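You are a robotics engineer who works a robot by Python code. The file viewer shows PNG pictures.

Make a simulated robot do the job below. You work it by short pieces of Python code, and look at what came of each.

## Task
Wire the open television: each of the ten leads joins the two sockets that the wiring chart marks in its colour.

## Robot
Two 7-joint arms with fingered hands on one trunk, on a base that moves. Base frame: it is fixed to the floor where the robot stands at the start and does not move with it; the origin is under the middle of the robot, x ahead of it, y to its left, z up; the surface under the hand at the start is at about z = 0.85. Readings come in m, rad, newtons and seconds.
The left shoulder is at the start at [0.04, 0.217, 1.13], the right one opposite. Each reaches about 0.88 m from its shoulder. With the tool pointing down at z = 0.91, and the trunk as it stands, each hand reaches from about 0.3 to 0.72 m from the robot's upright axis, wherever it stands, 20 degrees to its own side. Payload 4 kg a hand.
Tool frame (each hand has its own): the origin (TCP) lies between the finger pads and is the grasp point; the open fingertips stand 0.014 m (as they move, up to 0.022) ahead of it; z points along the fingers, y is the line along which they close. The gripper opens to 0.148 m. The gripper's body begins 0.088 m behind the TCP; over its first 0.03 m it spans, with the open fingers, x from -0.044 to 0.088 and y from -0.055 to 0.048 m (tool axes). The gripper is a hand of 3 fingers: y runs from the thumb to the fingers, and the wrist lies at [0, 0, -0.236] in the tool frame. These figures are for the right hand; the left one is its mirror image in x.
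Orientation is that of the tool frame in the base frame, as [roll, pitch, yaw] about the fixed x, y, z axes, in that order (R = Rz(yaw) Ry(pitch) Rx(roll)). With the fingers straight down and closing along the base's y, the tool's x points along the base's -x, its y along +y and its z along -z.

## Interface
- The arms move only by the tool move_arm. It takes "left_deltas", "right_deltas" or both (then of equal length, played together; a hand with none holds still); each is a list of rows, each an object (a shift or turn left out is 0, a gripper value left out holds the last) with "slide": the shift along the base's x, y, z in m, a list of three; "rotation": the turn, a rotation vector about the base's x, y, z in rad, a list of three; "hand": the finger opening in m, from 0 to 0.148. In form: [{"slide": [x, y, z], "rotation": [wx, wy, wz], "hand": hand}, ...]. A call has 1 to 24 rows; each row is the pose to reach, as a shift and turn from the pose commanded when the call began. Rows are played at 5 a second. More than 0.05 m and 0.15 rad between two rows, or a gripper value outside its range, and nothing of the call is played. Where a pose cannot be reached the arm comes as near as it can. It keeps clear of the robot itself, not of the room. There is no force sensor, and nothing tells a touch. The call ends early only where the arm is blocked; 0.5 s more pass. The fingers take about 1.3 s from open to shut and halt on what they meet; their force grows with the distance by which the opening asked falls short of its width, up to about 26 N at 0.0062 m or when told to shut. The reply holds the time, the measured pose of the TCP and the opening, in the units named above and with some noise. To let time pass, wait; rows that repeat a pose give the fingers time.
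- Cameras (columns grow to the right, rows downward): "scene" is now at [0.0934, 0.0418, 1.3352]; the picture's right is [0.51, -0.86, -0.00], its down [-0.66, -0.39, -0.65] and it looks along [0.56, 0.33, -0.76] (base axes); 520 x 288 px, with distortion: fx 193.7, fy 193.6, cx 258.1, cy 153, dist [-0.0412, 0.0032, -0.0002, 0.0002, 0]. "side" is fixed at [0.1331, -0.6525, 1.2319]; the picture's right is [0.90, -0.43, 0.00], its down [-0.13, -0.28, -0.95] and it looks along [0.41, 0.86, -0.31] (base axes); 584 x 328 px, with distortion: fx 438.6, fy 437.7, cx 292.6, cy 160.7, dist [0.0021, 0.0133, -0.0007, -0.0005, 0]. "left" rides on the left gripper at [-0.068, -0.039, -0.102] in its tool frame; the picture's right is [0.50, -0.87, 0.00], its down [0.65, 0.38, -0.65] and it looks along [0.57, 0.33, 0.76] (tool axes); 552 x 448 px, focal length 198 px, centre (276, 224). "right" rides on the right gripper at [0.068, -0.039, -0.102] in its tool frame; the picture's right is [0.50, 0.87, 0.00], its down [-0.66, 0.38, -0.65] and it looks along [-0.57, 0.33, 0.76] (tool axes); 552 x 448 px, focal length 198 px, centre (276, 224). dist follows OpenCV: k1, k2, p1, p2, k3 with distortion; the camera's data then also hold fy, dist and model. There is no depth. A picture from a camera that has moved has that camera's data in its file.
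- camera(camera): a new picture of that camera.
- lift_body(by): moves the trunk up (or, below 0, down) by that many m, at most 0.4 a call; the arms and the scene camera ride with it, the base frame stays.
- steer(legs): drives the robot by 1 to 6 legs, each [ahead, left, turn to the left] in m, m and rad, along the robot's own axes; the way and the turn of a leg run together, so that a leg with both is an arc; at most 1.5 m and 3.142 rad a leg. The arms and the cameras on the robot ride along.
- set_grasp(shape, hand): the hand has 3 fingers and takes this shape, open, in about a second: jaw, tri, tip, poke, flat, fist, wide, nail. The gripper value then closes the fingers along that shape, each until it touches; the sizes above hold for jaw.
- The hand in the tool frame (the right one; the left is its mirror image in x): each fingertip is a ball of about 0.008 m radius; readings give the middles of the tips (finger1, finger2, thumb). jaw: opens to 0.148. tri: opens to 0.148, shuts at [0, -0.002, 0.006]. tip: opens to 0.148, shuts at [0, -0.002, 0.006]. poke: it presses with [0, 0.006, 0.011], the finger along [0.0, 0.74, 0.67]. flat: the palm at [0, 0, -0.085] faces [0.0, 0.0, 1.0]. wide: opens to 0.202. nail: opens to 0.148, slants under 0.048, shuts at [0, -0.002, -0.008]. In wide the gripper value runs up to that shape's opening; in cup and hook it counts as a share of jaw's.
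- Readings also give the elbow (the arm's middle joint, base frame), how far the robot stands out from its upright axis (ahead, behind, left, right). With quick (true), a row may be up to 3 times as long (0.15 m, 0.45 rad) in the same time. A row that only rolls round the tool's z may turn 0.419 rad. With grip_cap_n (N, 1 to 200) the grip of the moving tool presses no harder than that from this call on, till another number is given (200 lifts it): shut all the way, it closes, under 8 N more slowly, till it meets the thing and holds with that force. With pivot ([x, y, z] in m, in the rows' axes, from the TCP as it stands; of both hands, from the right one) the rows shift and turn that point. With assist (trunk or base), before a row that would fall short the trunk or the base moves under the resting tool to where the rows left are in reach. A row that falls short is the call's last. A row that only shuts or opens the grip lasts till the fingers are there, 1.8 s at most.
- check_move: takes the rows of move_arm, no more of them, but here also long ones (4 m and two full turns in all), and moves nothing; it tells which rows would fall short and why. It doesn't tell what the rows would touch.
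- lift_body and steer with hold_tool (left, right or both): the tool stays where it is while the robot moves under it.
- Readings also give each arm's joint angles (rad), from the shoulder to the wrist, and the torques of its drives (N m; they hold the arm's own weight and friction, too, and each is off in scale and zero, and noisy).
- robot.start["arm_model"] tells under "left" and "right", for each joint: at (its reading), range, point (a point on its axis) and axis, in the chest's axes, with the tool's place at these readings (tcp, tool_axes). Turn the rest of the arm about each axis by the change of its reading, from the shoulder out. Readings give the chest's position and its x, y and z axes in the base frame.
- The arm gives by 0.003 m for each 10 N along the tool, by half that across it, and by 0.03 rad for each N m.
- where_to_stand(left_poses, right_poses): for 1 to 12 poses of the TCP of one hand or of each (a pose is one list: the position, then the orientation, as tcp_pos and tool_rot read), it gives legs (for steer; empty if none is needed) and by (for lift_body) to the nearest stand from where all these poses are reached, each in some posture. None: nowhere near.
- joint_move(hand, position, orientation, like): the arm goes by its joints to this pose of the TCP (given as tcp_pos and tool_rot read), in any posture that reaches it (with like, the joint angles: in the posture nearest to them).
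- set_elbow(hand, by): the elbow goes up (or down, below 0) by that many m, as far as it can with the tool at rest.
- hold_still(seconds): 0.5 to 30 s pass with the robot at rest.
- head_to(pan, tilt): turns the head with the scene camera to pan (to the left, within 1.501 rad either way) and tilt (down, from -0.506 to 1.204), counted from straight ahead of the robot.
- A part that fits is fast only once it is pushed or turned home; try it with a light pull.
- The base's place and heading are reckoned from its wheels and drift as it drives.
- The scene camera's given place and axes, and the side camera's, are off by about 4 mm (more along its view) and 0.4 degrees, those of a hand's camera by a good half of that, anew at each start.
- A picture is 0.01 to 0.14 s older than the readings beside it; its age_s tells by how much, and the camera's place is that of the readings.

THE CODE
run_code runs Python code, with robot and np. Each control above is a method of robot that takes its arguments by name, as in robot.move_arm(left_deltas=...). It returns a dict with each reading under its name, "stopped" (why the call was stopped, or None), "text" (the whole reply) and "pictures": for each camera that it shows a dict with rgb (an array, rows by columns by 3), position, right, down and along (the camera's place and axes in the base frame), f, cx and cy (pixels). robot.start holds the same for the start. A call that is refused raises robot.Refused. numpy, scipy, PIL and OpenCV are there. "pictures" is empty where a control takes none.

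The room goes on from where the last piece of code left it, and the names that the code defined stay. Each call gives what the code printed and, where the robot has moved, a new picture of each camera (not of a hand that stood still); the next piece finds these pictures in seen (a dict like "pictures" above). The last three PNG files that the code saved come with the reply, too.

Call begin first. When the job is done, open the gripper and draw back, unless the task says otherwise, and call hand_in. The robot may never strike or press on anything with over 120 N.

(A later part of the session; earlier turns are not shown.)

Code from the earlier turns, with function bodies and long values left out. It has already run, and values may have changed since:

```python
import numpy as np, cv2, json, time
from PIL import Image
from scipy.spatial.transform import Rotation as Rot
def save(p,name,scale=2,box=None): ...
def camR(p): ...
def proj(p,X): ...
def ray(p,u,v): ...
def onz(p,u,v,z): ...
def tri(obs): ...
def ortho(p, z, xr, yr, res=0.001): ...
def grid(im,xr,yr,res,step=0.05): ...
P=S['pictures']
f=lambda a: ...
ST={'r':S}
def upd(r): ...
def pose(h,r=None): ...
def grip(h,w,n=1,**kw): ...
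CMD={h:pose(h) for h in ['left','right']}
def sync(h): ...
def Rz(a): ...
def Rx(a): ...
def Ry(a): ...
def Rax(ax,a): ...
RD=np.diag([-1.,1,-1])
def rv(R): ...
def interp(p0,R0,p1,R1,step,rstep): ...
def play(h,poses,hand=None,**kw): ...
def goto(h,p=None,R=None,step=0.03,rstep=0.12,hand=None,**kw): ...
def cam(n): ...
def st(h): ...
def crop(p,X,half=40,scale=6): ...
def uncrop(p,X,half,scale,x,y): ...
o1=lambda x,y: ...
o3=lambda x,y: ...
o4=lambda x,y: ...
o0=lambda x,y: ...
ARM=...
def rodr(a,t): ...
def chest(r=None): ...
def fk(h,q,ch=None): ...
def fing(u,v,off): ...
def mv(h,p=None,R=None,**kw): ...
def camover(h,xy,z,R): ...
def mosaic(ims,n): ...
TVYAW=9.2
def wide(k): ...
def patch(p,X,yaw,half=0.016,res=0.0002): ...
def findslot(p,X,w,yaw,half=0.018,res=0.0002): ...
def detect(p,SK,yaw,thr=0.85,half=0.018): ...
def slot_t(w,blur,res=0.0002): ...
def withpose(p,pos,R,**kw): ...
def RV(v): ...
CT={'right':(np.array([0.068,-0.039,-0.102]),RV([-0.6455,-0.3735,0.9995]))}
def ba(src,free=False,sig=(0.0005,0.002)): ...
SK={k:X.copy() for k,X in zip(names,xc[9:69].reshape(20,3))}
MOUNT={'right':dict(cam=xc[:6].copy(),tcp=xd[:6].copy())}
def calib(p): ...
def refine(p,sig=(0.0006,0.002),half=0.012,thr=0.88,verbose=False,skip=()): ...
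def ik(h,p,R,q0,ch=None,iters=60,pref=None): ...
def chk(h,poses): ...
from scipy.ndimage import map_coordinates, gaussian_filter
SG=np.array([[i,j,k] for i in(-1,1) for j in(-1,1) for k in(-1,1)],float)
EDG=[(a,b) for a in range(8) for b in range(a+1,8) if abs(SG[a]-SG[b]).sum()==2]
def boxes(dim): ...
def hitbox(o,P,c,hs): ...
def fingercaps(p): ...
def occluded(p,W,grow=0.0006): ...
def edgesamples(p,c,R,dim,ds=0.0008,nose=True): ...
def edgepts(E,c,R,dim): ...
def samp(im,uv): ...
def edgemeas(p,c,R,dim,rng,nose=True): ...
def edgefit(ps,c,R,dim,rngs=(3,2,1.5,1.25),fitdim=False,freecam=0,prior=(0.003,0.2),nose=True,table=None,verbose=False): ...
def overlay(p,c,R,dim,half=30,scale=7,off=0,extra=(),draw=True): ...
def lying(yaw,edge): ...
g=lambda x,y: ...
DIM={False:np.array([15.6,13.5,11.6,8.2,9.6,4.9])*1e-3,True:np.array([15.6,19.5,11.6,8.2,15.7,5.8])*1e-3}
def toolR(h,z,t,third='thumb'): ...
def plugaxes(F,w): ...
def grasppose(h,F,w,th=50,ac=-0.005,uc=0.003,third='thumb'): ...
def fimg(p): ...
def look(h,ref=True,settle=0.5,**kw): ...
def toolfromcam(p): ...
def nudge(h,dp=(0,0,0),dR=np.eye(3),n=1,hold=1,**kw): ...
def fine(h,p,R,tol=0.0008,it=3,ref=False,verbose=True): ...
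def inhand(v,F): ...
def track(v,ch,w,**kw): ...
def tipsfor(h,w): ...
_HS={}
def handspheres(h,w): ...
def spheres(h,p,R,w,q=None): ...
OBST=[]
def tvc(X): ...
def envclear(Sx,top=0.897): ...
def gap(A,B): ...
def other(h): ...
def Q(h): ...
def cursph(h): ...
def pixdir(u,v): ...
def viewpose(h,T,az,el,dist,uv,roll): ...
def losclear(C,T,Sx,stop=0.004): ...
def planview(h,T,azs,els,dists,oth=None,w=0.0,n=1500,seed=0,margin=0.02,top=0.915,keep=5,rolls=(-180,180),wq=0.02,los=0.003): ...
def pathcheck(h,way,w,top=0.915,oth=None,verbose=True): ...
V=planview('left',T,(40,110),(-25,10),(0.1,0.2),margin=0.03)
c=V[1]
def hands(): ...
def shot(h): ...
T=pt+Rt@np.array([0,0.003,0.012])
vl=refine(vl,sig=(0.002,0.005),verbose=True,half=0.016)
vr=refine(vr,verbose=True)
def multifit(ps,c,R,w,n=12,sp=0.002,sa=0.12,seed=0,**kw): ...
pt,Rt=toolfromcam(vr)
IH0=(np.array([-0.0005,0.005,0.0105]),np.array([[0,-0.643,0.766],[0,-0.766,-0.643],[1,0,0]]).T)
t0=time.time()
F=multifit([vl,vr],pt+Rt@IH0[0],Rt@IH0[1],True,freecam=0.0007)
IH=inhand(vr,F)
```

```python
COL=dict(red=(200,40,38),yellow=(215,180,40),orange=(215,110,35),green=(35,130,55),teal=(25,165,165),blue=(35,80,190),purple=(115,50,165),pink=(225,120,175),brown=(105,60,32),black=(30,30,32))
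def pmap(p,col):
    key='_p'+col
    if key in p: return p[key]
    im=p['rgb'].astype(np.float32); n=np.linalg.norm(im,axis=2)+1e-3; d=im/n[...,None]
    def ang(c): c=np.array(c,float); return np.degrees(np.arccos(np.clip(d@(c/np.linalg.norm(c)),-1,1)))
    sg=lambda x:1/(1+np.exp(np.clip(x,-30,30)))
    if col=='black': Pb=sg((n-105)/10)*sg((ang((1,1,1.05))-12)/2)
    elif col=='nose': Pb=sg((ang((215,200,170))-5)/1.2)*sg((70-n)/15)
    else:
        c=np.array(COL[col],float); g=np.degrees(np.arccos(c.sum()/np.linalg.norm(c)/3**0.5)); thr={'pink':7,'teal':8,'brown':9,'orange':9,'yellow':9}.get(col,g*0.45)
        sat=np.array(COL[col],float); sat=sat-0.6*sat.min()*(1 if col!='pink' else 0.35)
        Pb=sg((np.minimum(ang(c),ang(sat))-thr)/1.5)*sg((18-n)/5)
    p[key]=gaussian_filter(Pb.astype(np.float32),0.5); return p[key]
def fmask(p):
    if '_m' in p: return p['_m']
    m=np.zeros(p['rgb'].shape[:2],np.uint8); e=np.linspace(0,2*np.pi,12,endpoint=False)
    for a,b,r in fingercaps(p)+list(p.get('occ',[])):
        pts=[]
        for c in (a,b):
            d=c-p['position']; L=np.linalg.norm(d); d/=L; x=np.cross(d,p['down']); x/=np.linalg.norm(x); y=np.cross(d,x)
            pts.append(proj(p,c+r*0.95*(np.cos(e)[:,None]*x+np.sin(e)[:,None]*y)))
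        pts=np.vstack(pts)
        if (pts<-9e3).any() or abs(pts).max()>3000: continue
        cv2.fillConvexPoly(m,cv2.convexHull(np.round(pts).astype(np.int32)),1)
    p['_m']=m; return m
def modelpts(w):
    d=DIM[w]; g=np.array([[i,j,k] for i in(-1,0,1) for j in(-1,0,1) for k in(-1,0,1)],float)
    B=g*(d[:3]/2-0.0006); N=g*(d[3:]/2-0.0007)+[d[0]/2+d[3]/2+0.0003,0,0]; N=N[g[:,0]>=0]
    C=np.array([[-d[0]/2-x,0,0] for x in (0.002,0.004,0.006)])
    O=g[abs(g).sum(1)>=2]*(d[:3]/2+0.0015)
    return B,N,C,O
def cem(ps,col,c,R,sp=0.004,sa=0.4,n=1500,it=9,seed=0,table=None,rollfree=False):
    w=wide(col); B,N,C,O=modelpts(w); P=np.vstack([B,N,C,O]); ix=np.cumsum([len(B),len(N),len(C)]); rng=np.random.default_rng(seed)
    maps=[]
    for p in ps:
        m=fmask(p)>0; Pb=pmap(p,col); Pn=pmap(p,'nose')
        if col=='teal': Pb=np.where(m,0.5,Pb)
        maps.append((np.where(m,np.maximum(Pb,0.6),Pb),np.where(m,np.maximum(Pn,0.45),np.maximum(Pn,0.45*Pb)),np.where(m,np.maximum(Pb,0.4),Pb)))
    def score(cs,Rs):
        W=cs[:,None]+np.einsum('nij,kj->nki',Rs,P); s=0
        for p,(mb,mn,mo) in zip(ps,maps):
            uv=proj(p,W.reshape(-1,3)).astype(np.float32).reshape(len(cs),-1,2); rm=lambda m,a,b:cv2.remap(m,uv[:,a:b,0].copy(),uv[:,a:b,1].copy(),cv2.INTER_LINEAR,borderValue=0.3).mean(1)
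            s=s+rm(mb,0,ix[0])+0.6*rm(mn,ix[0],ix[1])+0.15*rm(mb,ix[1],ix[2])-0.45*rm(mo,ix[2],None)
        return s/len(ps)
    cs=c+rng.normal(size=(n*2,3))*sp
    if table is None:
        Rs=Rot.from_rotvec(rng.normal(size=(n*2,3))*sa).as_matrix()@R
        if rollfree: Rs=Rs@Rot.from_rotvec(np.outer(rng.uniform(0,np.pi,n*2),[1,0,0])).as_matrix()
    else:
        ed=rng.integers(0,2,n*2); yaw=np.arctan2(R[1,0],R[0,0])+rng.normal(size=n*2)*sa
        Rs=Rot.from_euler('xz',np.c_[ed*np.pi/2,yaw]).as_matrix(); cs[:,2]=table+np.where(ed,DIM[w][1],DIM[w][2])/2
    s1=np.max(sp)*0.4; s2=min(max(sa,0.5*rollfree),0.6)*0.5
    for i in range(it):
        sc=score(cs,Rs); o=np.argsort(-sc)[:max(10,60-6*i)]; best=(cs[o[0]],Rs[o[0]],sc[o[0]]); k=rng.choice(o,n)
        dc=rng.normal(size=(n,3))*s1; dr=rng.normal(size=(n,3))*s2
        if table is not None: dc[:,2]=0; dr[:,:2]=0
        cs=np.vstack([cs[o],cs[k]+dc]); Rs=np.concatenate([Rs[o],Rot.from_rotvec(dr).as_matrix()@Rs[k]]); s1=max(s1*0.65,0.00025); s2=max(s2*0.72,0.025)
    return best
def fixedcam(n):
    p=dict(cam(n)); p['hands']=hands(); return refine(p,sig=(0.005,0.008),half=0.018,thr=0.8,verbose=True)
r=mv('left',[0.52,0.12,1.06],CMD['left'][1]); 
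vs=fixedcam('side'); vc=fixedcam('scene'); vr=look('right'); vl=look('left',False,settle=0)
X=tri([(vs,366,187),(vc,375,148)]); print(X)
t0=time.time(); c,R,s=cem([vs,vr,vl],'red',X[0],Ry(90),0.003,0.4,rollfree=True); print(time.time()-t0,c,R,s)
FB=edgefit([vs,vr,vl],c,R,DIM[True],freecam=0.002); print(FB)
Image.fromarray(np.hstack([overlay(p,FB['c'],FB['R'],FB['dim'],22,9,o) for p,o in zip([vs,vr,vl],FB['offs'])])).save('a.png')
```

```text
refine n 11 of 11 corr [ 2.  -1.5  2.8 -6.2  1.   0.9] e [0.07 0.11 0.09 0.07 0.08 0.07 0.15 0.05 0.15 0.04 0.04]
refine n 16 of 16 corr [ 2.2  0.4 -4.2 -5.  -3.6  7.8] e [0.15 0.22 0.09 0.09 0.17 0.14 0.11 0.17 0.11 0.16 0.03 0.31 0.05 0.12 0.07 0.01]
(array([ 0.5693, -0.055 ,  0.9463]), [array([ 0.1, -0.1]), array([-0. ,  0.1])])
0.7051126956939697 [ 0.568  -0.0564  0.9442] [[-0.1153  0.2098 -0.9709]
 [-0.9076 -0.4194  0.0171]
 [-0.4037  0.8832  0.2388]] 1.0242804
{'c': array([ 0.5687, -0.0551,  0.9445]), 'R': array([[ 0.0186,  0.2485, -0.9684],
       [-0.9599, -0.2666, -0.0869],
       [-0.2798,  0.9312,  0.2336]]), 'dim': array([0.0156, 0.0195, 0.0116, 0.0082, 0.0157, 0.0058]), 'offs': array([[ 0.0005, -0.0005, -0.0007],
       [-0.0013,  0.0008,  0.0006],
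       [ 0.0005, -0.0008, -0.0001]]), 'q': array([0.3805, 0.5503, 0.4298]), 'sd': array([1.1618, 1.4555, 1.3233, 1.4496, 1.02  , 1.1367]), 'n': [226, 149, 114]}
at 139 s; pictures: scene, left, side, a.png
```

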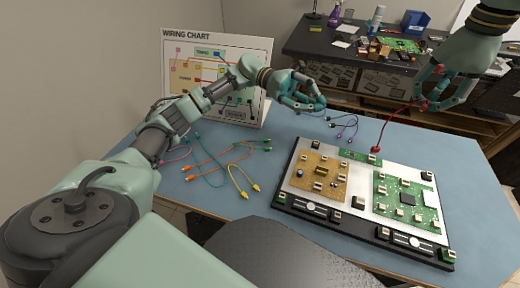

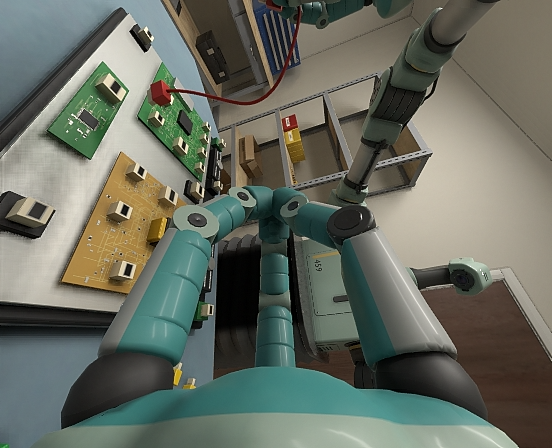

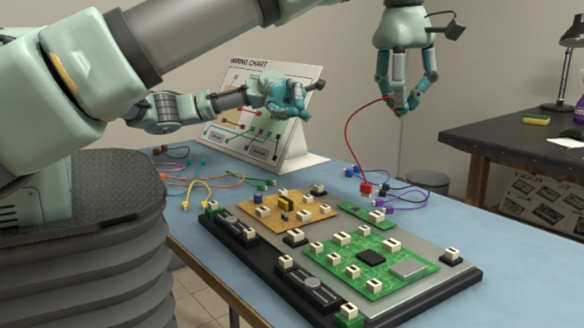

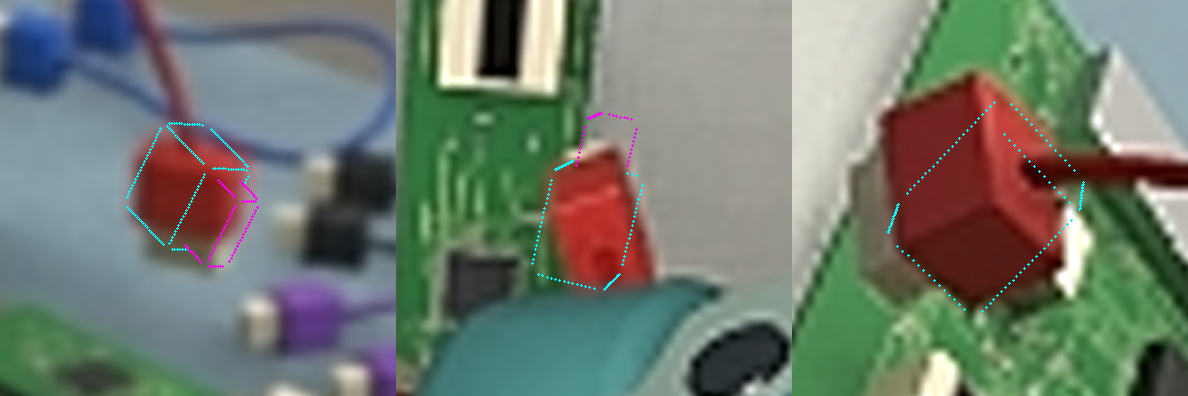

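```python
def tensor(p):
    if '_t' not in p:
        im=fimg(p); gx=cv2.Sobel(im,cv2.CV_32F,1,0)/8; gy=cv2.Sobel(im,cv2.CV_32F,0,1)/8
        p['_t']=cv2.GaussianBlur(np.dstack([(gx*gx).sum(2),(gx*gy).sum(2),(gy*gy).sum(2)]),(0,0),0.5)
    return p['_t']
def edgemodel(w):
    rows=[]
    for bi,(bc,hs) in enumerate(boxes(DIM[w])):
        for a,b in EDG:
            ax=int(np.argmax(abs(SG[a]-SG[b]))); o=[i for i in range(3) if i!=ax]
            if bi==1 and ax!=0 and SG[a][0]<0: continue
            ss=(-0.7,-0.23,0.23,0.7) if hs[ax]>0.005 else (-0.45,0.45)
            for s in ss:
                u=SG[a].copy(); u[ax]=s; rows.append(np.r_[bc+u*hs,np.eye(3)[ax],np.eye(3)[o[0]]*u[o[0]],np.eye(3)[o[1]]*u[o[1]],bi,2*hs[ax]/len(ss)])
    return np.array(rows)
def rm(m,uv,bv=0): return cv2.remap(m,np.ascontiguousarray(uv[...,0],np.float32),np.ascontiguousarray(uv[...,1],np.float32),cv2.INTER_LINEAR,borderValue=bv)
def slab(o,d,c,hs):
    inv=1/np.where(abs(d)<1e-9,1e-9,d); t0=(c-hs-o)*inv; t1=(c+hs-o)*inv
    return np.minimum(t0,t1).max(-1),np.maximum(t0,t1).min(-1)
def posescore(ps,col,cs,Rs):
    w=wide(col); E=edgemodel(w).astype(np.float32); P=E[:,:3]; nb=E[:,12]>0.5; bx=boxes(DIM[w]); tot=0
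    oc=np.where(nb[:,None],bx[0][0],bx[1][0]).astype(np.float32); oh=np.where(nb[:,None],bx[0][1],bx[1][1]).astype(np.float32)
    for p in ps:
        Rc=camR(p); A=(Rc.T@Rs).astype(np.float32); t=((cs-p['position'])@Rc).astype(np.float32); o=-np.einsum('nji,nj->ni',A,t)[:,None]
        At=A.transpose(0,2,1); X=P@At+t[:,None]; D=E[:,3:6]@At; N=(E[:,6:9]+E[:,9:12])@At
        x=X[...,:2]/X[...,2:]; tg=(D[...,:2]-x*D[...,2:])/X[...,2:]; ln=np.linalg.norm(tg,axis=-1)+1e-6; nr=np.stack([-tg[...,1],tg[...,0]],-1)/ln[...,None]
        nr*=np.sign((nr*(N[...,:2]-x*N[...,2:])).sum(-1))[...,None]
        uv=x*p['f']+np.array([p['cx'],p['cy']],np.float32)
        if 'dist' in p: uv+=(proj(p,cs)-(t[:,:2]/t[:,2:]*p['f']+[p['cx'],p['cy']]))[:,None].astype(np.float32)
        d=P-o; v1=(d*E[:,6:9]).sum(-1)<0; v2=(d*E[:,9:12]).sum(-1)<0; tn,tf=slab(o,d,oc,oh); hit=tn<tf
        vis=(v1|v2)&~(hit&(tn<0.9999)); sil=v1^v2
        if '_mf' not in p: p['_mf']=cv2.dilate(fmask(p),np.ones((2,2),np.uint8)).astype(np.float32)
        wt=vis*(1-rm(p['_mf'],uv,1))*ln*E[:,13]*p['f']
        T=rm(tensor(p),uv); g=np.sqrt(np.maximum(T[...,0]*nr[...,0]**2+2*T[...,1]*nr[...,0]*nr[...,1]+T[...,2]*nr[...,1]**2,0)); gt=np.sqrt(np.maximum(T[...,0]+T[...,2]-g*g,0))
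        eg=np.tanh(np.maximum(g-gt,0)/9)
        Pb=pmap(p,col); Pn=pmap(p,'nose'); bi=rm(Pb,uv-1.2*nr); bo=rm(Pb,uv+1.2*nr); ni=rm(Pn,uv-1.2*nr); no=rm(Pn,uv+1.2*nr)
        reg=np.where(nb,np.where(sil,ni*0.8-0.3*no-bi-np.where(hit,0,0.5*bo),0.3*(ni+no)-0.5*(bi+bo))-0.1,np.where(sil,bi-bo-0.2,0.5*(bi+bo)-0.8))
        tot=tot+(wt*(reg+0.8*(eg-0.4))*np.where(nb,1.5,1)).sum(1)*p.get('wt',1)
    return tot
def cem(ps,col,c,R,sp=0.003,sa=0.3,n=700,it=9,seed=0,table=None,rollfree=False,maxang=None,cov=None):
    w=wide(col); rng=np.random.default_rng(seed); n0=n*5; cs=c+rng.normal(size=(n0,3))*sp if cov is None else c+rng.normal(size=(n0,3))@cov
    if table is None:
        Rs=Rot.from_rotvec(rng.normal(size=(n0,3))*sa).as_matrix()@R
        if rollfree: Rs=Rs@Rot.from_rotvec(np.outer(rng.uniform(0,np.pi,n0),[1,0,0])).as_matrix()
    else:
        ed=rng.integers(0,2,n0); yaw=np.arctan2(R[1,0],R[0,0])+rng.normal(size=n0)*sa
        Rs=Rot.from_euler('xz',np.c_[ed*np.pi/2,yaw]).as_matrix(); cs[:,2]=table+np.where(ed,DIM[w][1],DIM[w][2])/2
    s1=min(np.max(sp)*0.45,0.0018); s2=min(max(sa,0.4*rollfree),0.45)*0.5
    for i in range(it):
        sc=posescore(ps,col,cs,Rs)
        if maxang: sc-=np.maximum(np.arccos(np.clip(Rs[:,:,0]@R[:,0],-1,1))-maxang,0)*500
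        o=np.argsort(-sc)[:max(8,80-10*i)]; best=(cs[o[0]],Rs[o[0]],sc[o[0]]); k=rng.choice(o,n); m=rng.uniform(0.3,1.3,(n,1))
        dc=rng.normal(size=(n,3))*s1*m; dr=rng.normal(size=(n,3))*s2*m
        if len(ps)==1 and table is None: dv=cs[k]-ps[0]['position']; dc+=dv*rng.normal(size=(n,1))*s1*m*12
        if table is not None: dc[:,2]=0; dr[:,:2]=0
        cs=np.vstack([cs[o],cs[k]+dc]); Rs=np.concatenate([Rs[o],Rot.from_rotvec(dr).as_matrix()@Rs[k]]); s1=max(s1*0.78,0.00025); s2=max(s2*0.8,0.03)
    return best
def search(ps,col,c,R,tries=2,ef={},**kw):
    rs=[cem(ps,col,c,R,seed=s,**kw) for s in range(tries)]; c,R,s=max(rs,key=lambda x:x[2])
    if kw.get('table') is not None: ef=dict(table=(kw['table'],0.0007),**ef)
    F=edgefit(ps,c,R,DIM[wide(col)],rngs=(2,1.5,1.25),**ef); F['s']=np.round([x[2] for x in rs]); return F
def show(ps,F,half=26,scale=8,name='a.png',extra=()):
    Image.fromarray(np.hstack([overlay(p,F['c'],F['R'],F['dim'],half,scale,o,extra) for p,o in zip(ps,F['offs'])])).save(name)
def pf(F): print('c',np.round(F['c'],4),'a',np.round(F['R'][:,0],3),'Y',np.round(F['R'][:,1],3),'q',np.round(F['q'],2),'sd',np.round(F['sd'],1),'s',F.get('s'))
vl=refine(vl,sig=(0.003,0.005),verbose=True,half=0.016)
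t0=time.time(); FB=search([vs,vr,vl],'red',X[0],Ry(90),sp=0.002,sa=0.25,rollfree=True,tries=3,ef=dict(freecam=0.0005)); print(time.time()-t0); pf(FB); show([vs,vr,vl],FB)
```

```text
refine n 11 of 11 corr [-2.6 -3.9 -0.1  1.2 -0.2  0.4] e [0.16 0.27 0.16 0.15 0.06 0.14 0.07 0.11 0.1  0.01 0.35]
3.287940263748169
c [ 0.5681 -0.0556  0.9452] a [-0.022  0.011 -1.   ] Y [ 0.513 -0.858 -0.02 ] q [0.44 0.78 0.72] sd [0.3 0.4 0.4 0.9 0.6 0.8] s [203. 203. 203.]
at 139 s; pictures: a.png
```

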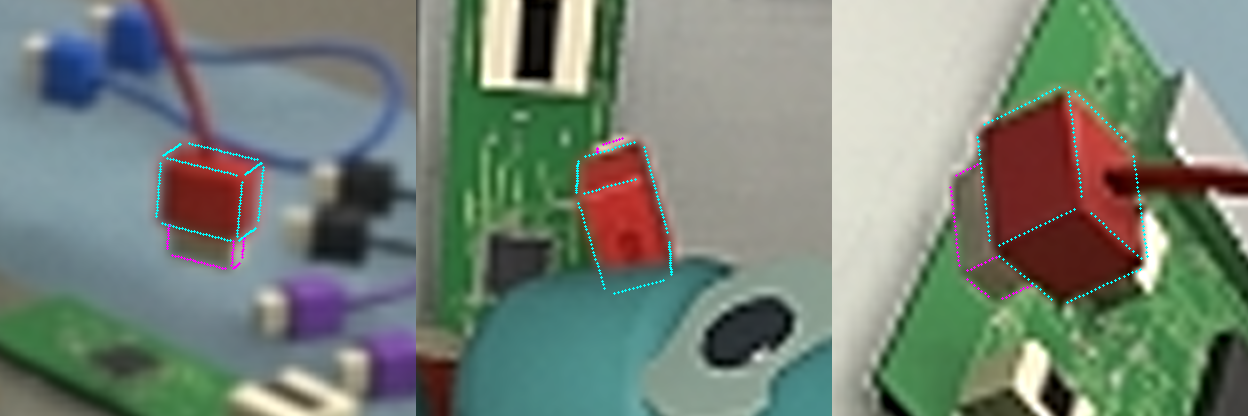

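```python
CAL={'left':[],'right':[]}
def look(h,ref=True,settle=0.5,**kw):
    if settle: upd(robot.hold_still(seconds=settle))
    raw=shot(h); p=calib(raw)
    if ref:
        p=refine(p,**kw)
        if p['nref']>=6:
            R1=camR(raw); R2=raw['Rt']@CT[h][1]; p2=raw['tcp']+raw['Rt']@CT[h][0]
            CAL[h].append(np.r_[R1.T@(p['position']-raw['position']),rv(R1.T@camR(p)),R2.T@(p['position']-p2),rv(R2.T@camR(p))])
    return p
big=dict(sig=(0.004,0.008),half=0.016,verbose=True)
v=look('left',settle=0,**big)
for p,R in [([0.47,0.14,1.02],Rx(-35)@Rz(180)@RD),([0.45,0.10,1.0],Rx(-20)@Rz(120)@RD),([0.44,0.08,1.0],Rx(-15)@Rz(60)@RD),([0.46,0.10,1.0],Rx(-15)@Rz(0)@RD),([0.47,0.12,1.02],Rx(-35)@Rz(-40)@RD)]:
    res=pathcheck('left',[(p,R)],0.0); t=chk('left',[(p,R)]); print(t.split('\n')[0])
    if res[0]>0.02 and res[1]>0.02 and t.startswith('every'):
        r=mv('left',p,R,step=0.04,rstep=0.14); v=look('left',**big)
print(np.array(CAL['left'])*1000); print(np.array(CAL['right'])*1000); st('left'); st('right')
```

```text
refine n 11 of 11 corr [-2.7 -3.9 -0.1  1.3 -0.3  0.4] e [0.18 0.27 0.15 0.15 0.06 0.14 0.07 0.11 0.1  0.01 0.35]
path env -0.007 other 0.179 ikerr 0.0000 [ 1.7229  0.9133 -1.5378  1.8765 -1.4798  1.4037  2.0941]
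every row is in reach
path env -0.001 other 0.177 ikerr 0.0001 [ 1.6952  0.7178 -1.4605  1.9635 -1.7997  1.6492  1.2872]
every row is in reach
path env -0.002 other 0.155 ikerr 0.0000 [ 1.7111  0.6234 -1.4568  1.9765 -1.8719  1.7411  0.313 ]
every row is in reach
path env -0.015 other 0.120 ikerr 0.0000 [ 1.6684  0.6514 -1.4077  1.9094 -1.9167  1.8154 -0.8581]
every row is in reach
path env -0.023 other 0.161 ikerr 0.0000 [ 1.4415  0.8258 -1.1312  1.8866 -1.7528  1.6621 -1.6983]
every row is in reach
[[ 1.153  -1.5418  4.5372 -0.0885 -1.7472  0.428   0.0648 -1.3414  4.3647 -0.0552 -0.3741 -2.1893]]
[]
left tcp [0.5194 0.1212 1.0605] z [-0.1779 -0.9837 -0.0246] y [-0.2038  0.0613 -0.9771] w 0.0 q [1.038, 0.724, -0.822, 1.375, -1.035, 1.585, -1.553] err [-0.6  1.2  0.5]
right tcp [ 0.5989 -0.0986  1.1015] z [ 0.0779 -0.0177 -0.9968] y [-0.945   0.3172 -0.0795] w 0.015 q [2.061, 0.239, -1.857, 1.087, -1.798, 1.97, 0.473] err [-1.1  1.4  1.5]
at 139 s; pictures: scene, side
```

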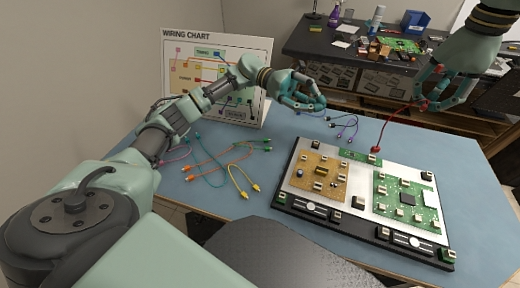

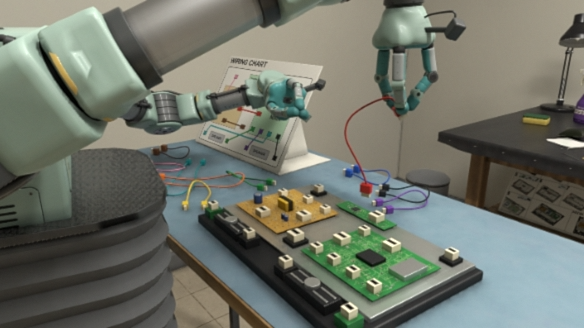

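```python
vc0=refine(dict(P['scene']),sig=(0.005,0.008),half=0.018,thr=0.8)
CH={n:tri([(vc0,*a),(vs,*b)]) for n,a,b in [('tr',(273.5,34.5),(322,66)),('tl',(159.5,25.5),(232,58)),('br',(261,126),(279,173)),('bl',(161,109),(196,141))]}
for n,x in CH.items(): print(n,x)
print(onz(vs,330,160,0.85))
CH={n:x[0] for n,x in CH.items()}
def chartdist(X):
    o=CH['br']; e1=CH['bl']-o; L1=np.linalg.norm(e1); e1=e1/L1; e2=CH['tr']-o; e2=e2-e1*(e1@e2); L2=np.linalg.norm(e2); e2/=L2; e3=np.cross(e1,e2)
    if e3[0]<0: e3=-e3
    D=(X[:,:3]-o)@np.stack([e1,e2,e3],1)
    return np.linalg.norm(np.maximum(np.maximum(np.array([-0.005,-0.1,-0.004])-D,D-np.array([L1+0.005,L2+0.005,0.12])),0),axis=1)
def envclear(Sx,top=0.897):
    T=tvc(Sx); o=tvc(SK['yellowA'])[0]-np.array([0.5122,-0.0802,0.896]); T=T-o
    def box(lo,hi): return np.linalg.norm(np.maximum(np.maximum(np.array(lo)-T,T-np.array(hi)),0),axis=1)-Sx[:,3]
    d=np.minimum(box([0.26,-0.55,0],[0.83,0.68,0.85]),box([0.325,-0.353,0],[0.595,0.077,top]))
    d=np.minimum(d,chartdist(Sx)-Sx[:,3])
    for s in OBST: d=np.minimum(d,np.linalg.norm(Sx[:,:3]-s[:3],axis=1)-Sx[:,3]-s[3])
    return d
print(envclear(cursph('left')).min())
for p,R in [([0.47,0.10,1.02],Rx(-45)@Rz(180)@RD),([0.45,0.10,1.0],Rx(-20)@Rz(120)@RD),([0.44,0.08,1.0],Rx(-15)@Rz(60)@RD),([0.46,0.10,1.0],Rx(-15)@Rz(0)@RD),([0.47,0.10,1.02],Rx(-25)@Rz(-40)@RD)]:
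    res=pathcheck('left',[(p,R)],0.0); t=chk('left',[(p,R)]); print(t.split('\n')[0])
    if res[0]>0.02 and res[1]>0.02 and t.startswith('every'):
        r=mv('left',p,R,step=0.04,rstep=0.14); v=look('left',**big)
print(np.array(CAL['left'])*1000); st('left'); st('right')
```

```text
tr (array([0.7025, 0.3498, 1.1141]), [array([-0. ,  0.1]), array([ 0.1, -0.1])])
tl (array([0.5979, 0.7669, 1.1055]), [array([-0. ,  0.4]), array([ 0.2, -0.4])])
br (array([0.5598, 0.3069, 0.8563]), [array([0., 0.]), array([ 0., -0.])])
bl (array([0.4458, 0.7141, 0.8503]), [array([ 0.2, -0.4]), array([-0.4,  0.3])])
[0.7409 0.3601 0.85  ]
0.037118071940124335
path env 0.048 other 0.173 ikerr 0.0000 [ 1.7003  0.9022 -1.592   1.8972 -1.3012  1.1481  2.1167]
every row is in reach
refine n 11 of 11 corr [ 2.7 -3.5 -2.   0.9 -0.  -0.1] e [0.06 0.09 0.1  0.06 0.1  0.14 0.08 0.17 0.06 0.07 0.24]
path env 0.071 other 0.166 ikerr 0.0000 [ 1.9428  0.7033 -1.7855  1.9547 -1.5596  1.3834  1.3102]
every row is in reach
refine n 5 of 5 corr [-0.5 -4.7 -2.9  2.  -1.9 -0.3] e [0.05 0.09 0.03 0.14 0.02]
path env 0.070 other 0.155 ikerr 0.0002 [ 1.9726  0.6084 -1.795   1.9676 -1.5992  1.4287  0.3547]
every row is in reach
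refine n 10 of 11 corr [-1.9 -2.6 -4.1  1.  -0.  -2.7] e [0.43 0.08 0.27 0.11 0.09 0.08 0.03 0.02 0.01 0.07 0.03]
path env 0.070 other 0.121 ikerr 0.0002 [ 1.978   0.639  -1.8243  1.904  -1.5825  1.4462 -0.8013]
every row is in reach
refine n 10 of 11 corr [-2.1 -0.1 -5.7  0.9  1.  -1.7] e [0.47 0.16 0.27 0.11 0.02 0.14 0.06 0.12 0.01 0.07 0.03]
path env 0.075 other 0.116 ikerr 0.0000 [ 1.9231  0.7298 -1.7437  1.8747 -1.4915  1.377  -1.5823]
every row is in reach
refine n 7 of 7 corr [-1.1 -0.  -4.8  3.8 -0.1 -0.3] e [0.04 0.08 0.11 0.11 0.08 0.03 0.05]
[[ 1.153  -1.5418  4.5372 -0.0885 -1.7472  0.428   0.0648 -1.3414  4.3647 -0.0552 -0.3741 -2.1893]
 [-0.2832 -0.5537  5.383  -0.8151  0.8981  0.4558  1.1875 -0.1973  4.2764  1.7466  0.1755  0.6717]
 [ 0.0943 -0.8147  5.4498 -0.55   -3.9427  1.581   0.633  -1.6301  4.631   0.3275 -1.3577  0.8292]
 [ 0.2368 -1.3641  5.8664 -2.0227  0.025   2.3126 -0.514  -1.9961  5.7887 -1.4426 -1.9767 -0.2794]
 [ 0.7296 -1.3678  4.8051 -4.2037 -1.1323 -0.0129 -0.0374 -0.9481  4.752  -2.9717 -1.2958 -1.2195]]
left tcp [0.4692 0.1008 1.0197] z [ 0.0056 -0.4211 -0.907 ] y [ 0.6424  0.6966 -0.3194] w 0.0 q [1.92, 0.728, -1.733, 1.878, -1.508, 1.384, -1.573] err [-0.8  0.8 -0.3]
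right tcp [ 0.5991 -0.0999  1.1015] z [ 0.0779 -0.0177 -0.9968] y [-0.945   0.3172 -0.0795] w 0.0148 q [2.075, 0.232, -1.878, 1.075, -1.772, 1.965, 0.464] err [-0.9  0.1  1.5]
at 156 s; pictures: scene, left, side
```

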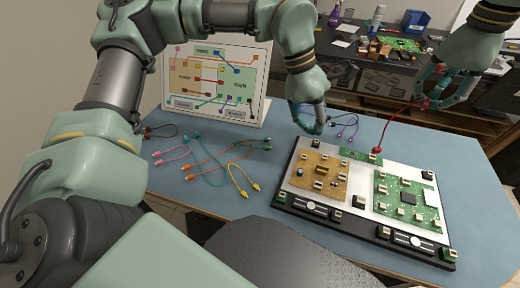

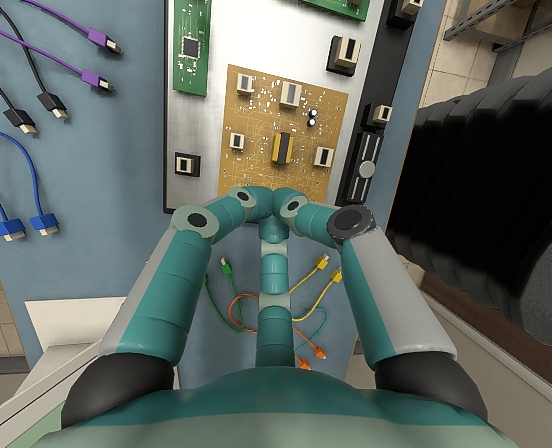

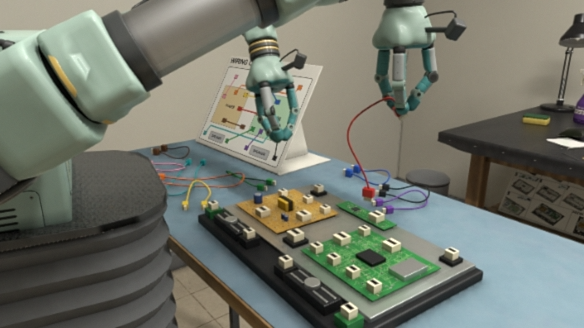

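```python
m=np.array(CAL['left']).mean(0); MOUNT['left']=dict(cam=m[:6],tcp=m[6:]); print(m*1000)
p,R=pose('right'); R2=Rz(-60)@R; print(chk('right',[([0.55,-0.10,1.13],R2)]))
r=mv('right',[0.55,-0.10,1.13],R2,step=0.015,rstep=0.08); upd(robot.hold_still(seconds=1.5))
pl,Rl=np.array([0.46,0.10,1.04]),Rz(-30)@Ry(-40)@Rz(-90)@RD
print(Rl[:,2],-Rl[:,1]); pathcheck('left',[(pl,Rl)],0.06); print(chk('left',[(pl,Rl)]))
for third in ['thumb','f1','f2']:
    u=Rz(151)@np.array([1.,0,0]); a=np.array([0,0,-1.]); th=np.radians(55); z=a*np.sin(th)-u*np.cos(th); t=a*np.cos(th)+u*np.sin(th); R=toolR('left',z,t,third)
    print(third,ik('left',np.array([0.55,-0.04,0.97]),R,Q('left')), R@CT['left'][0])
st('right')
```

```text
[ 0.3861 -1.1284  5.2083 -1.536  -1.1798  0.9529  0.2668 -1.2226  4.7626 -0.4791 -0.9658 -0.4375]
every row is in reach
right fingertips at the last pose, as now bent (base frame): [[0.539, -0.097, 1.126], [0.56, -0.092, 1.126], [0.552, -0.108, 1.127]]
[ 0.5567 -0.3214 -0.766 ] [-0.6634  0.383  -0.6428]
path env 0.079 other 0.115 ikerr 0.0000 [ 2.1529  0.7551 -1.9259  2.4094 -2.2631  1.1945 -2.1698]
every row is in reach
left fingertips at the last pose, as now bent (base frame): [[0.464, 0.092, 1.038], [0.469, 0.1, 1.038], [0.46, 0.1, 1.033]]
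thumb (array([ 1.9608,  0.2609, -1.9757,  1.8933, -2.2219,  1.0868, -2.1144]), np.float64(2.0300113714589283e-06)) [-0.1121 -0.0156  0.0612]
f1 (array([ 1.702 ,  0.3212, -1.6416,  1.8931, -2.4409,  1.4561,  1.8036]), np.float64(5.048456261612465e-05)) [-0.0465  0.1033  0.061 ]
f2 (array([ 1.8807,  0.289 , -1.8709,  1.8934, -2.2862,  1.2051, -0.1033]), np.float64(7.445232439113353e-05)) [ 0.0051 -0.0026  0.1285]
right tcp [ 0.5493 -0.0985  1.1288] z [ 0.0238 -0.0814 -0.9964] y [-0.1999  0.9762 -0.0845] w 0.0156 q [2.147, 0.255, -1.85, 1.208, -1.812, 2.119, 1.532] err [-0.7  1.5 -1.2]
at 161 s; pictures: scene, right, side
```

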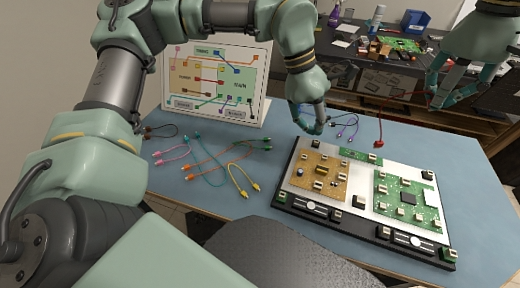

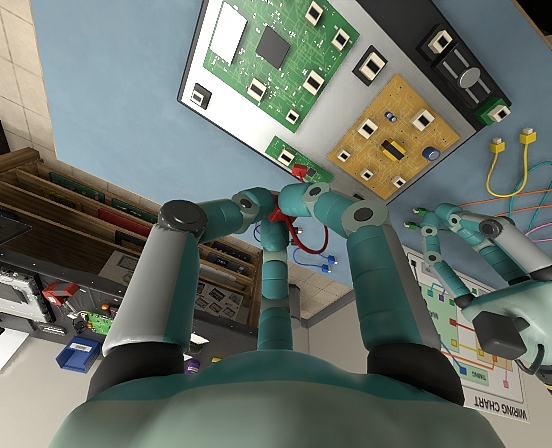

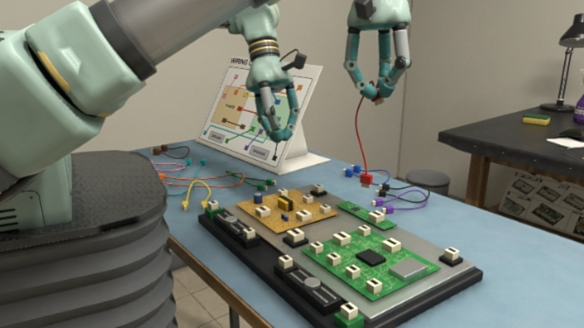

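```python
FIXC={}
def fixedcam(n,verbose=False):
    p=dict(cam(n)); p['hands']=hands(); p['wt']=0.6
    if n=='side' and n in FIXC: return withpose(p,*FIXC[n])
    if n=='scene' and n in FIXC:
        R=camR(p); p=withpose(p,p['position']+R@FIXC[n][:3],R@RV(FIXC[n][3:])); return refine(p,sig=(0.0015,0.003),thr=0.8,verbose=verbose)
    q=refine(p,sig=(0.005,0.008),half=0.018,thr=0.8,verbose=verbose)
    FIXC[n]=(q['position'],camR(q)) if n=='side' else np.r_[camR(p).T@(q['position']-p['position']),rv(camR(p).T@camR(q))]
    return q
SPH=np.array([[i,j,k] for i in(-1,0,1) for j in(-1,0,1) for k in(-1,0,1) if abs(i)+abs(j)+abs(k) in (0,1,3)],float); SPH/=np.maximum(1,np.linalg.norm(SPH,axis=1))[:,None]
def voxfind(ps,col,lo,hi,step=0.003,k=1,avoid=()):
    G=np.stack(np.meshgrid(*[np.arange(a,b+1e-9,step) for a,b in zip(lo,hi)],indexing='ij'),-1).reshape(-1,3); s=np.zeros(len(G)); 
    for X,r in avoid: G=G[np.linalg.norm(G-X,axis=1)>r]
    def sc(G,S):
        s=0
        for p in ps:
            m=np.where(fmask(p)>0,0.4,pmap(p,col)).astype(np.float32); uv=proj(p,(G[:,None]+S*0.0058).reshape(-1,3)); u=np.round(uv).astype(int); H,W=m.shape
            ok=(u[:,0]>=0)&(u[:,0]<W)&(u[:,1]>=0)&(u[:,1]<H); s=s+np.where(ok,m[u[:,1].clip(0,H-1),u[:,0].clip(0,W-1)],0.4).reshape(len(G),-1).mean(1)
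        return s/len(ps)
    s=sc(G,np.zeros((1,3))); G=G[np.argsort(-s)[:20000]]; s=sc(G,SPH); out=[]
    for i in range(k):
        j=s.argmax(); near=np.linalg.norm(G-G[j],axis=1)<0.012; sel=near&(s>s[j]-0.06); out.append((G[sel].mean(0),s[j])); s=np.where(np.linalg.norm(G-G[j],axis=1)<0.022,-1,s)
    return out
vs=fixedcam('side',True); vc=fixedcam('scene',True); vr=look('right',settle=0); vl=look('left',settle=0)
pa=pose('right')[0]; X=voxfind([vs,vc,vr,vl],'red',pa+[-0.09,-0.09,-0.2],pa+[0.09,0.09,-0.1]); print(X)
FB=search([vs,vr],'red',X[0][0],Ry(90),sp=0.002,sa=0.15,rollfree=True,ef=dict(freecam=0.0005)); pf(FB)
def airpose(h,F,w,uaz,th=58,ac=-0.0035,uc=None,third='thumb'):
    R=F['R']; a=R[:,0]; want=Rz(uaz)@np.array([1.,0,0]); k=1 if abs(R[:,1]@want)>abs(R[:,2]@want) else 2; u=R[:,k]*np.sign(R[:,k]@want); full=[0,0.020 if w else 0.014,0.012]
    H,Wd=full[k]/2,full[3-k]/2; s,c=np.sin(np.radians(th)),np.cos(np.radians(th)); z=a*s-u*c; t=a*c+u*s; rs=(Wd+0.006)/0.866
    if uc is None: uc=np.clip(H+0.0045-(rs/2+0.007)*0.9,-0.002,0.003)
    print('face',k,'uaz %.0f'%np.degrees(np.arctan2(u[1],u[0])),'uc',round(uc*1000,1))
    return F['c']+a*ac+u*uc+t*rs/2-z*0.0045,toolR(h,z,t,third)
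pg,Rg=airpose('left',FB,True,151)
way=[(pg-Rg[:,2]*0.09,Rg),(pg-Rg[:,2]*0.035,Rg)]; res=pathcheck('left',way,0.06); t=chk('left',way); print(t)
if res[0]>0.01 and res[1]>0.02 and t.startswith('every'):
    r=mv('left',*way[0],hand=0.06); r=mv('left',*way[1]); vl=look('left'); vs=fixedcam('side'); vr=look('right',settle=0)
    FB=search([vl,vs,vr],'red',FB['c'],FB['R'],sp=0.002,sa=0.1,ef=dict(freecam=0.0005)); pf(FB); show([vl,vs,vr],FB)
```

```text
refine n 11 of 11 corr [ 2.  -1.6  2.9 -6.2  1.1  0.9] e [0.09 0.11 0.09 0.04 0.05 0.05 0.16 0.13 0.11 0.03 0.05]
refine n 16 of 16 corr [ 2.6  0.7 -4.1 -5.5 -3.   7.3] e [0.1  0.24 0.08 0.04 0.21 0.09 0.15 0.07 0.16 0.2  0.05 0.28 0.02 0.19 0.02 0.02]
[(array([ 0.5678, -0.0547,  0.9619]), np.float32(0.8230823))]
c [ 0.5676 -0.0545  0.9626] a [-0.071  0.142 -0.987] Y [ 0.642 -0.751 -0.154] q [0.54 0.78] sd [0.5 0.6 0.7 1.2 1.1 1.5] s [89. 89.]
face 1 uaz 131 uc 2.0
path env 0.057 other 0.026 ikerr 0.0302 [ 2.0032  0.2512 -1.9299  1.6523 -1.6948  1.1293 -2.957 ]
every row is in reach
left fingertips at the last pose, as now bent (base frame): [[0.552, -0.046, 0.996], [0.559, -0.04, 0.996], [0.55, -0.036, 0.993]]
!! off left err [-0.0168  0.0157  0.0494] 0.01481197915396065
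left hand out of reach, approached as far as the arm can: row 1 (row 1: joint 7 at its end (1 is at the shoulder); short by 0.028 m and 0.017 rad)
left joints allow a turn about the tool's z of: [0.0, -6.109]
c [ 0.5684 -0.0631  0.9685] a [ 0.022  0.01  -1.   ] Y [ 0.547 -0.837  0.003] q [0.8  0.54 0.76] sd [0.4 0.4 0.5 0.6 0.6 0.7] s [157. 167.]
at 167 s; pictures: scene, left, side, a.png
```

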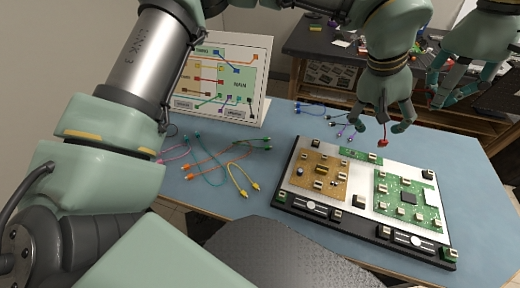

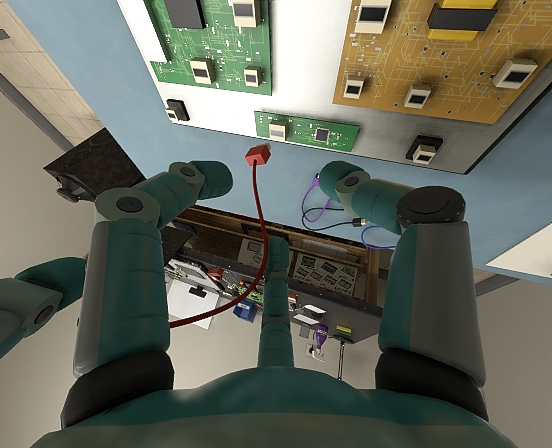

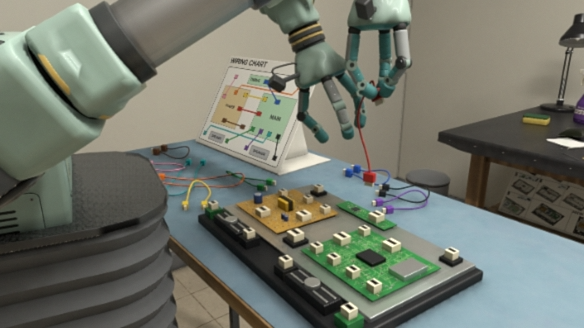

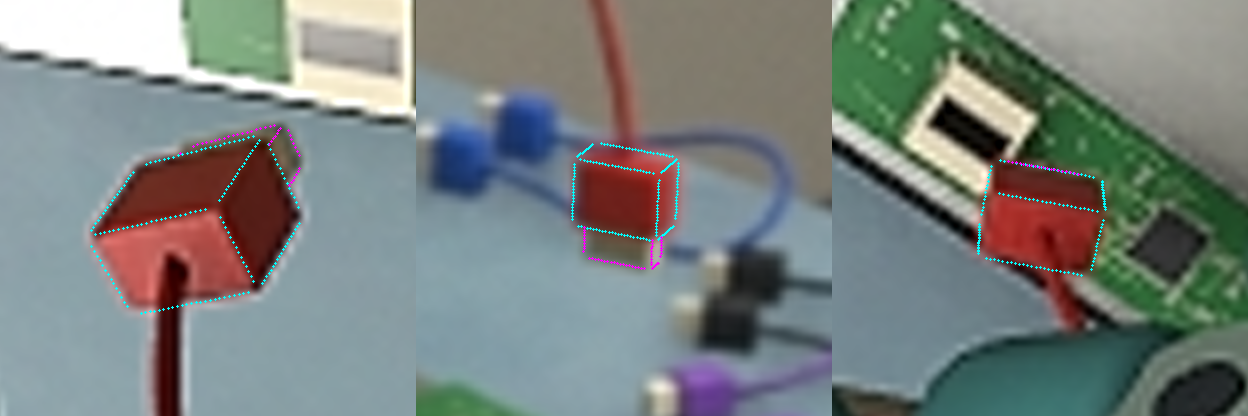

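```python
def seg(p0,R0,p1,R1,k=0,step=0.03,rstep=0.13):
    z0,z1=R0[:,2],R1[:,2]; ax=np.cross(z0,z1); s=np.linalg.norm(ax); sw=ax/s*np.arctan2(s,z0@z1) if s>1e-9 else np.zeros(3)
    tw=rv((RV(sw)@R0).T@R1)[2]+2*np.pi*k
    n=int(max(1,np.ceil(np.linalg.norm(p1-p0)/step),np.ceil(np.hypot(np.linalg.norm(sw),tw)/rstep)))
    return [(p0+(p1-p0)*u,RV(sw*u)@R0@RV([0,0,tw*u])) for u in np.arange(1,n+1)/n]
def simpath(h,ps,q,w,O,top):
    env=oth=9; err=0; lim=9; a=ARM[h]
    for p,R in ps:
        q,e=ik(h,p,R,q,iters=25); err=max(err,e)
        if e>0.004: return dict(ok=False,err=e,env=env,oth=oth,q=q,lim=0)
        Sx=spheres(h,p,R,w,q); env=min(env,envclear(Sx,top).min()); oth=min(oth,gap(Sx,O)); lim=min(lim,np.minimum(q-a['lo'],a['hi']-q).min())
    return dict(ok=True,err=err,env=env,oth=oth,q=q,lim=np.minimum(q-a['lo'],a['hi']-q).min())
def route(h,way,w=None,top=0.915,O=None,step=0.03,rstep=0.13,start=None):
    w=ST['r'][h+'_width'] if w is None else w; O=cursph(other(h)) if O is None else O
    p0,R0,q=(*pose(h),Q(h)) if start is None else start; allp=[]; out=dict(ok=True,env=9,oth=9)
    for p1,R1 in way:
        p1=np.array(p1,float); tw=rv(R0.T@R1)[2]; best=None
        for k in (0,-int(np.sign(tw)) or 1):
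            ps=seg(p0,R0,p1,R1,k,step,rstep); r=simpath(h,ps,q,w,O,top)
            if best is None or (r['ok'] and (not best[0]['ok'] or r['lim']>best[0]['lim']+0.05)): best=(r,ps)
            if r['ok'] and ARM[h]['hi'][6]-abs(r['q'][6])>0.15: break
        r,ps=best; allp+=ps; q=r['q']; p0,R0=p1,R1
        out.update(env=min(out['env'],r['env']),oth=min(out['oth'],r['oth']),q=q,lim=r['lim'])
        if not r['ok']: out['ok']=False; break
    out['ps']=allp; return out
def go(h,way,w=None,hand=None,env=0.01,oth=0.012,top=0.915,verbose=True,**kw):
    r=route(h,way,w if hand is None else max(hand,w or 0),top,**kw)
    if verbose or not r['ok'] or r['env']<env or r['oth']<oth: print('route',h,'ok',r['ok'],'env %.3f oth %.3f lim %.2f'%(r['env'],r['oth'],r['lim']),np.round(r['q'],2),len(r['ps']))
    if not r['ok'] or r['env']<env or r['oth']<oth: raise RuntimeError('route not clear')
    sync(h); res=play(h,r['ps']+[r['ps'][-1]],hand)
    if res.get('bad'): raise RuntimeError('move fell short')
    return res
p,R=pose('left'); pb=np.array([0.49,0.07,1.06])
go('left',[(pb,R)],oth=0.0)
upd(robot.hold_still(seconds=1)); 
for i in range(3):
    vl=look('left'); vs=fixedcam('side'); FB=search([vl,vs],'red',FB['c'],FB['R'],sp=0.004,sa=0.15,tries=1,ef=dict(freecam=0.0005)); pf(FB)
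for uaz in (120,210):
  for third in ['thumb','f1']:
    pg,Rg=airpose('left',FB,True,uaz,third=third); r=route('left',[(pb,Rg),(pg-Rg[:,2]*0.07,Rg),(pg,Rg)],0.06); print(uaz,third,r['ok'],r['env'],r['oth'],r['q'])
st('right')
```

```text
route left ok True env 0.109 oth 0.051 lim 0.02 [ 2.27  0.55 -2.03  1.99 -1.57  1.1  -2.98] 4
c [ 0.5675 -0.0561  0.9629] a [ 0.017  0.    -1.   ] Y [ 0.458 -0.889  0.007] q [0.68 0.5 ] sd [0.5 0.5 0.5 1.  1.1 0.9] s [94.]
c [ 0.5675 -0.0561  0.9629] a [ 0.02  -0.001 -1.   ] Y [ 0.458 -0.889  0.01 ] q [0.7 0.5] sd [0.5 0.5 0.5 1.  1.  0.9] s [95.]
c [ 0.5674 -0.0561  0.963 ] a [ 0.016 -0.002 -1.   ] Y [ 0.458 -0.889  0.009] q [0.71 0.49] sd [0.5 0.5 0.5 1.  1.  0.9] s [95.]
face 1 uaz 117 uc 2.0
120 thumb True 0.01867265337757845 0.06077160242126722 [ 1.4919  0.3632 -1.3489  1.6647 -2.1626  1.4394  2.927 ]
face 1 uaz 117 uc 2.0
120 f1 True 0.018673087775546045 0.060772857485295706 [ 1.8046  0.36   -1.8132  1.6645 -1.7598  0.9808  1.0082]
face 2 uaz -153 uc -2.0
210 thumb True 0.017281937952353162 -0.0004759284598192994 [ 2.0503 -0.1829 -2.1159  1.4703 -1.9796  1.515  -1.5171]
face 2 uaz -153 uc -2.0
210 f1 True 0.017282386470701402 -0.0004759284598192994 [ 1.8091 -0.087  -1.7856  1.47   -2.4694  1.9587  2.4355]
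right tcp [ 0.55   -0.0986  1.1278] z [ 0.0195 -0.0802 -0.9966] y [-0.2003  0.9763 -0.0825] w 0.0161 q [2.149, 0.253, -1.852, 1.204, -1.81, 2.121, 1.531] err [ 0.   1.4 -2.2]
at 172 s; pictures: scene, left, side
```

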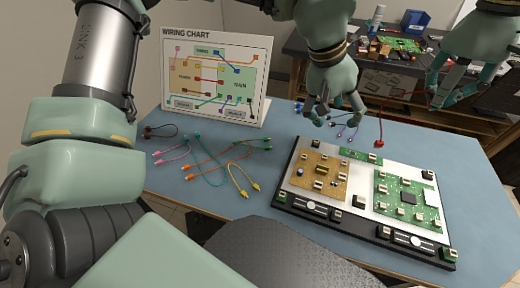

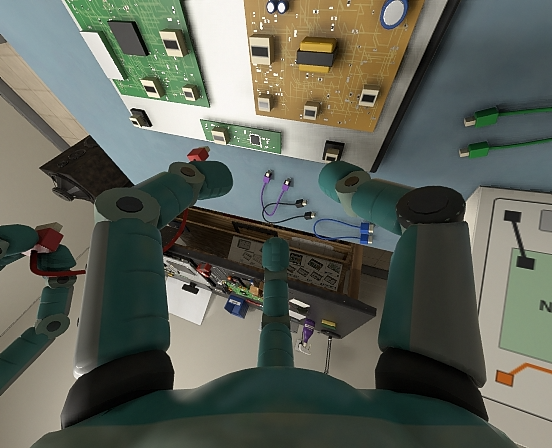

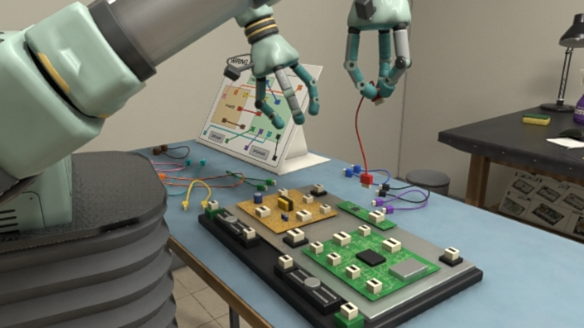

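```python
pg,Rg=airpose('left',FB,True,120,third='f1'); u=Rz(117)@np.array([1.,0,0])
go('left',[(pb,Rg),(pg+u*0.05+[0,0,0.01],Rg),(pg+u*0.015+[0,0,0.008],Rg)],hand=0.05,env=0.005)
vl=look('left'); vs=fixedcam('side'); FB=search([vl,vs],'red',FB['c'],FB['R'],sp=0.003,sa=0.15,tries=2,ef=dict(freecam=0.0005)); pf(FB); show([vl,vs],FB)
```

```text
face 1 uaz 117 uc 2.0
route left ok True env 0.030 oth 0.072 lim 0.76 [ 1.82  0.4  -1.81  1.71 -1.76  0.99  1.01] 38
c [ 0.5675 -0.0561  0.9629] a [-0.007 -0.007 -1.   ] Y [ 0.38  -0.925  0.004] q [0.79 0.57] sd [0.4 0.6 0.4 0.6 0.4 0.5] s [181. 181.]
at 182 s; pictures: scene, left, side, a.png
```

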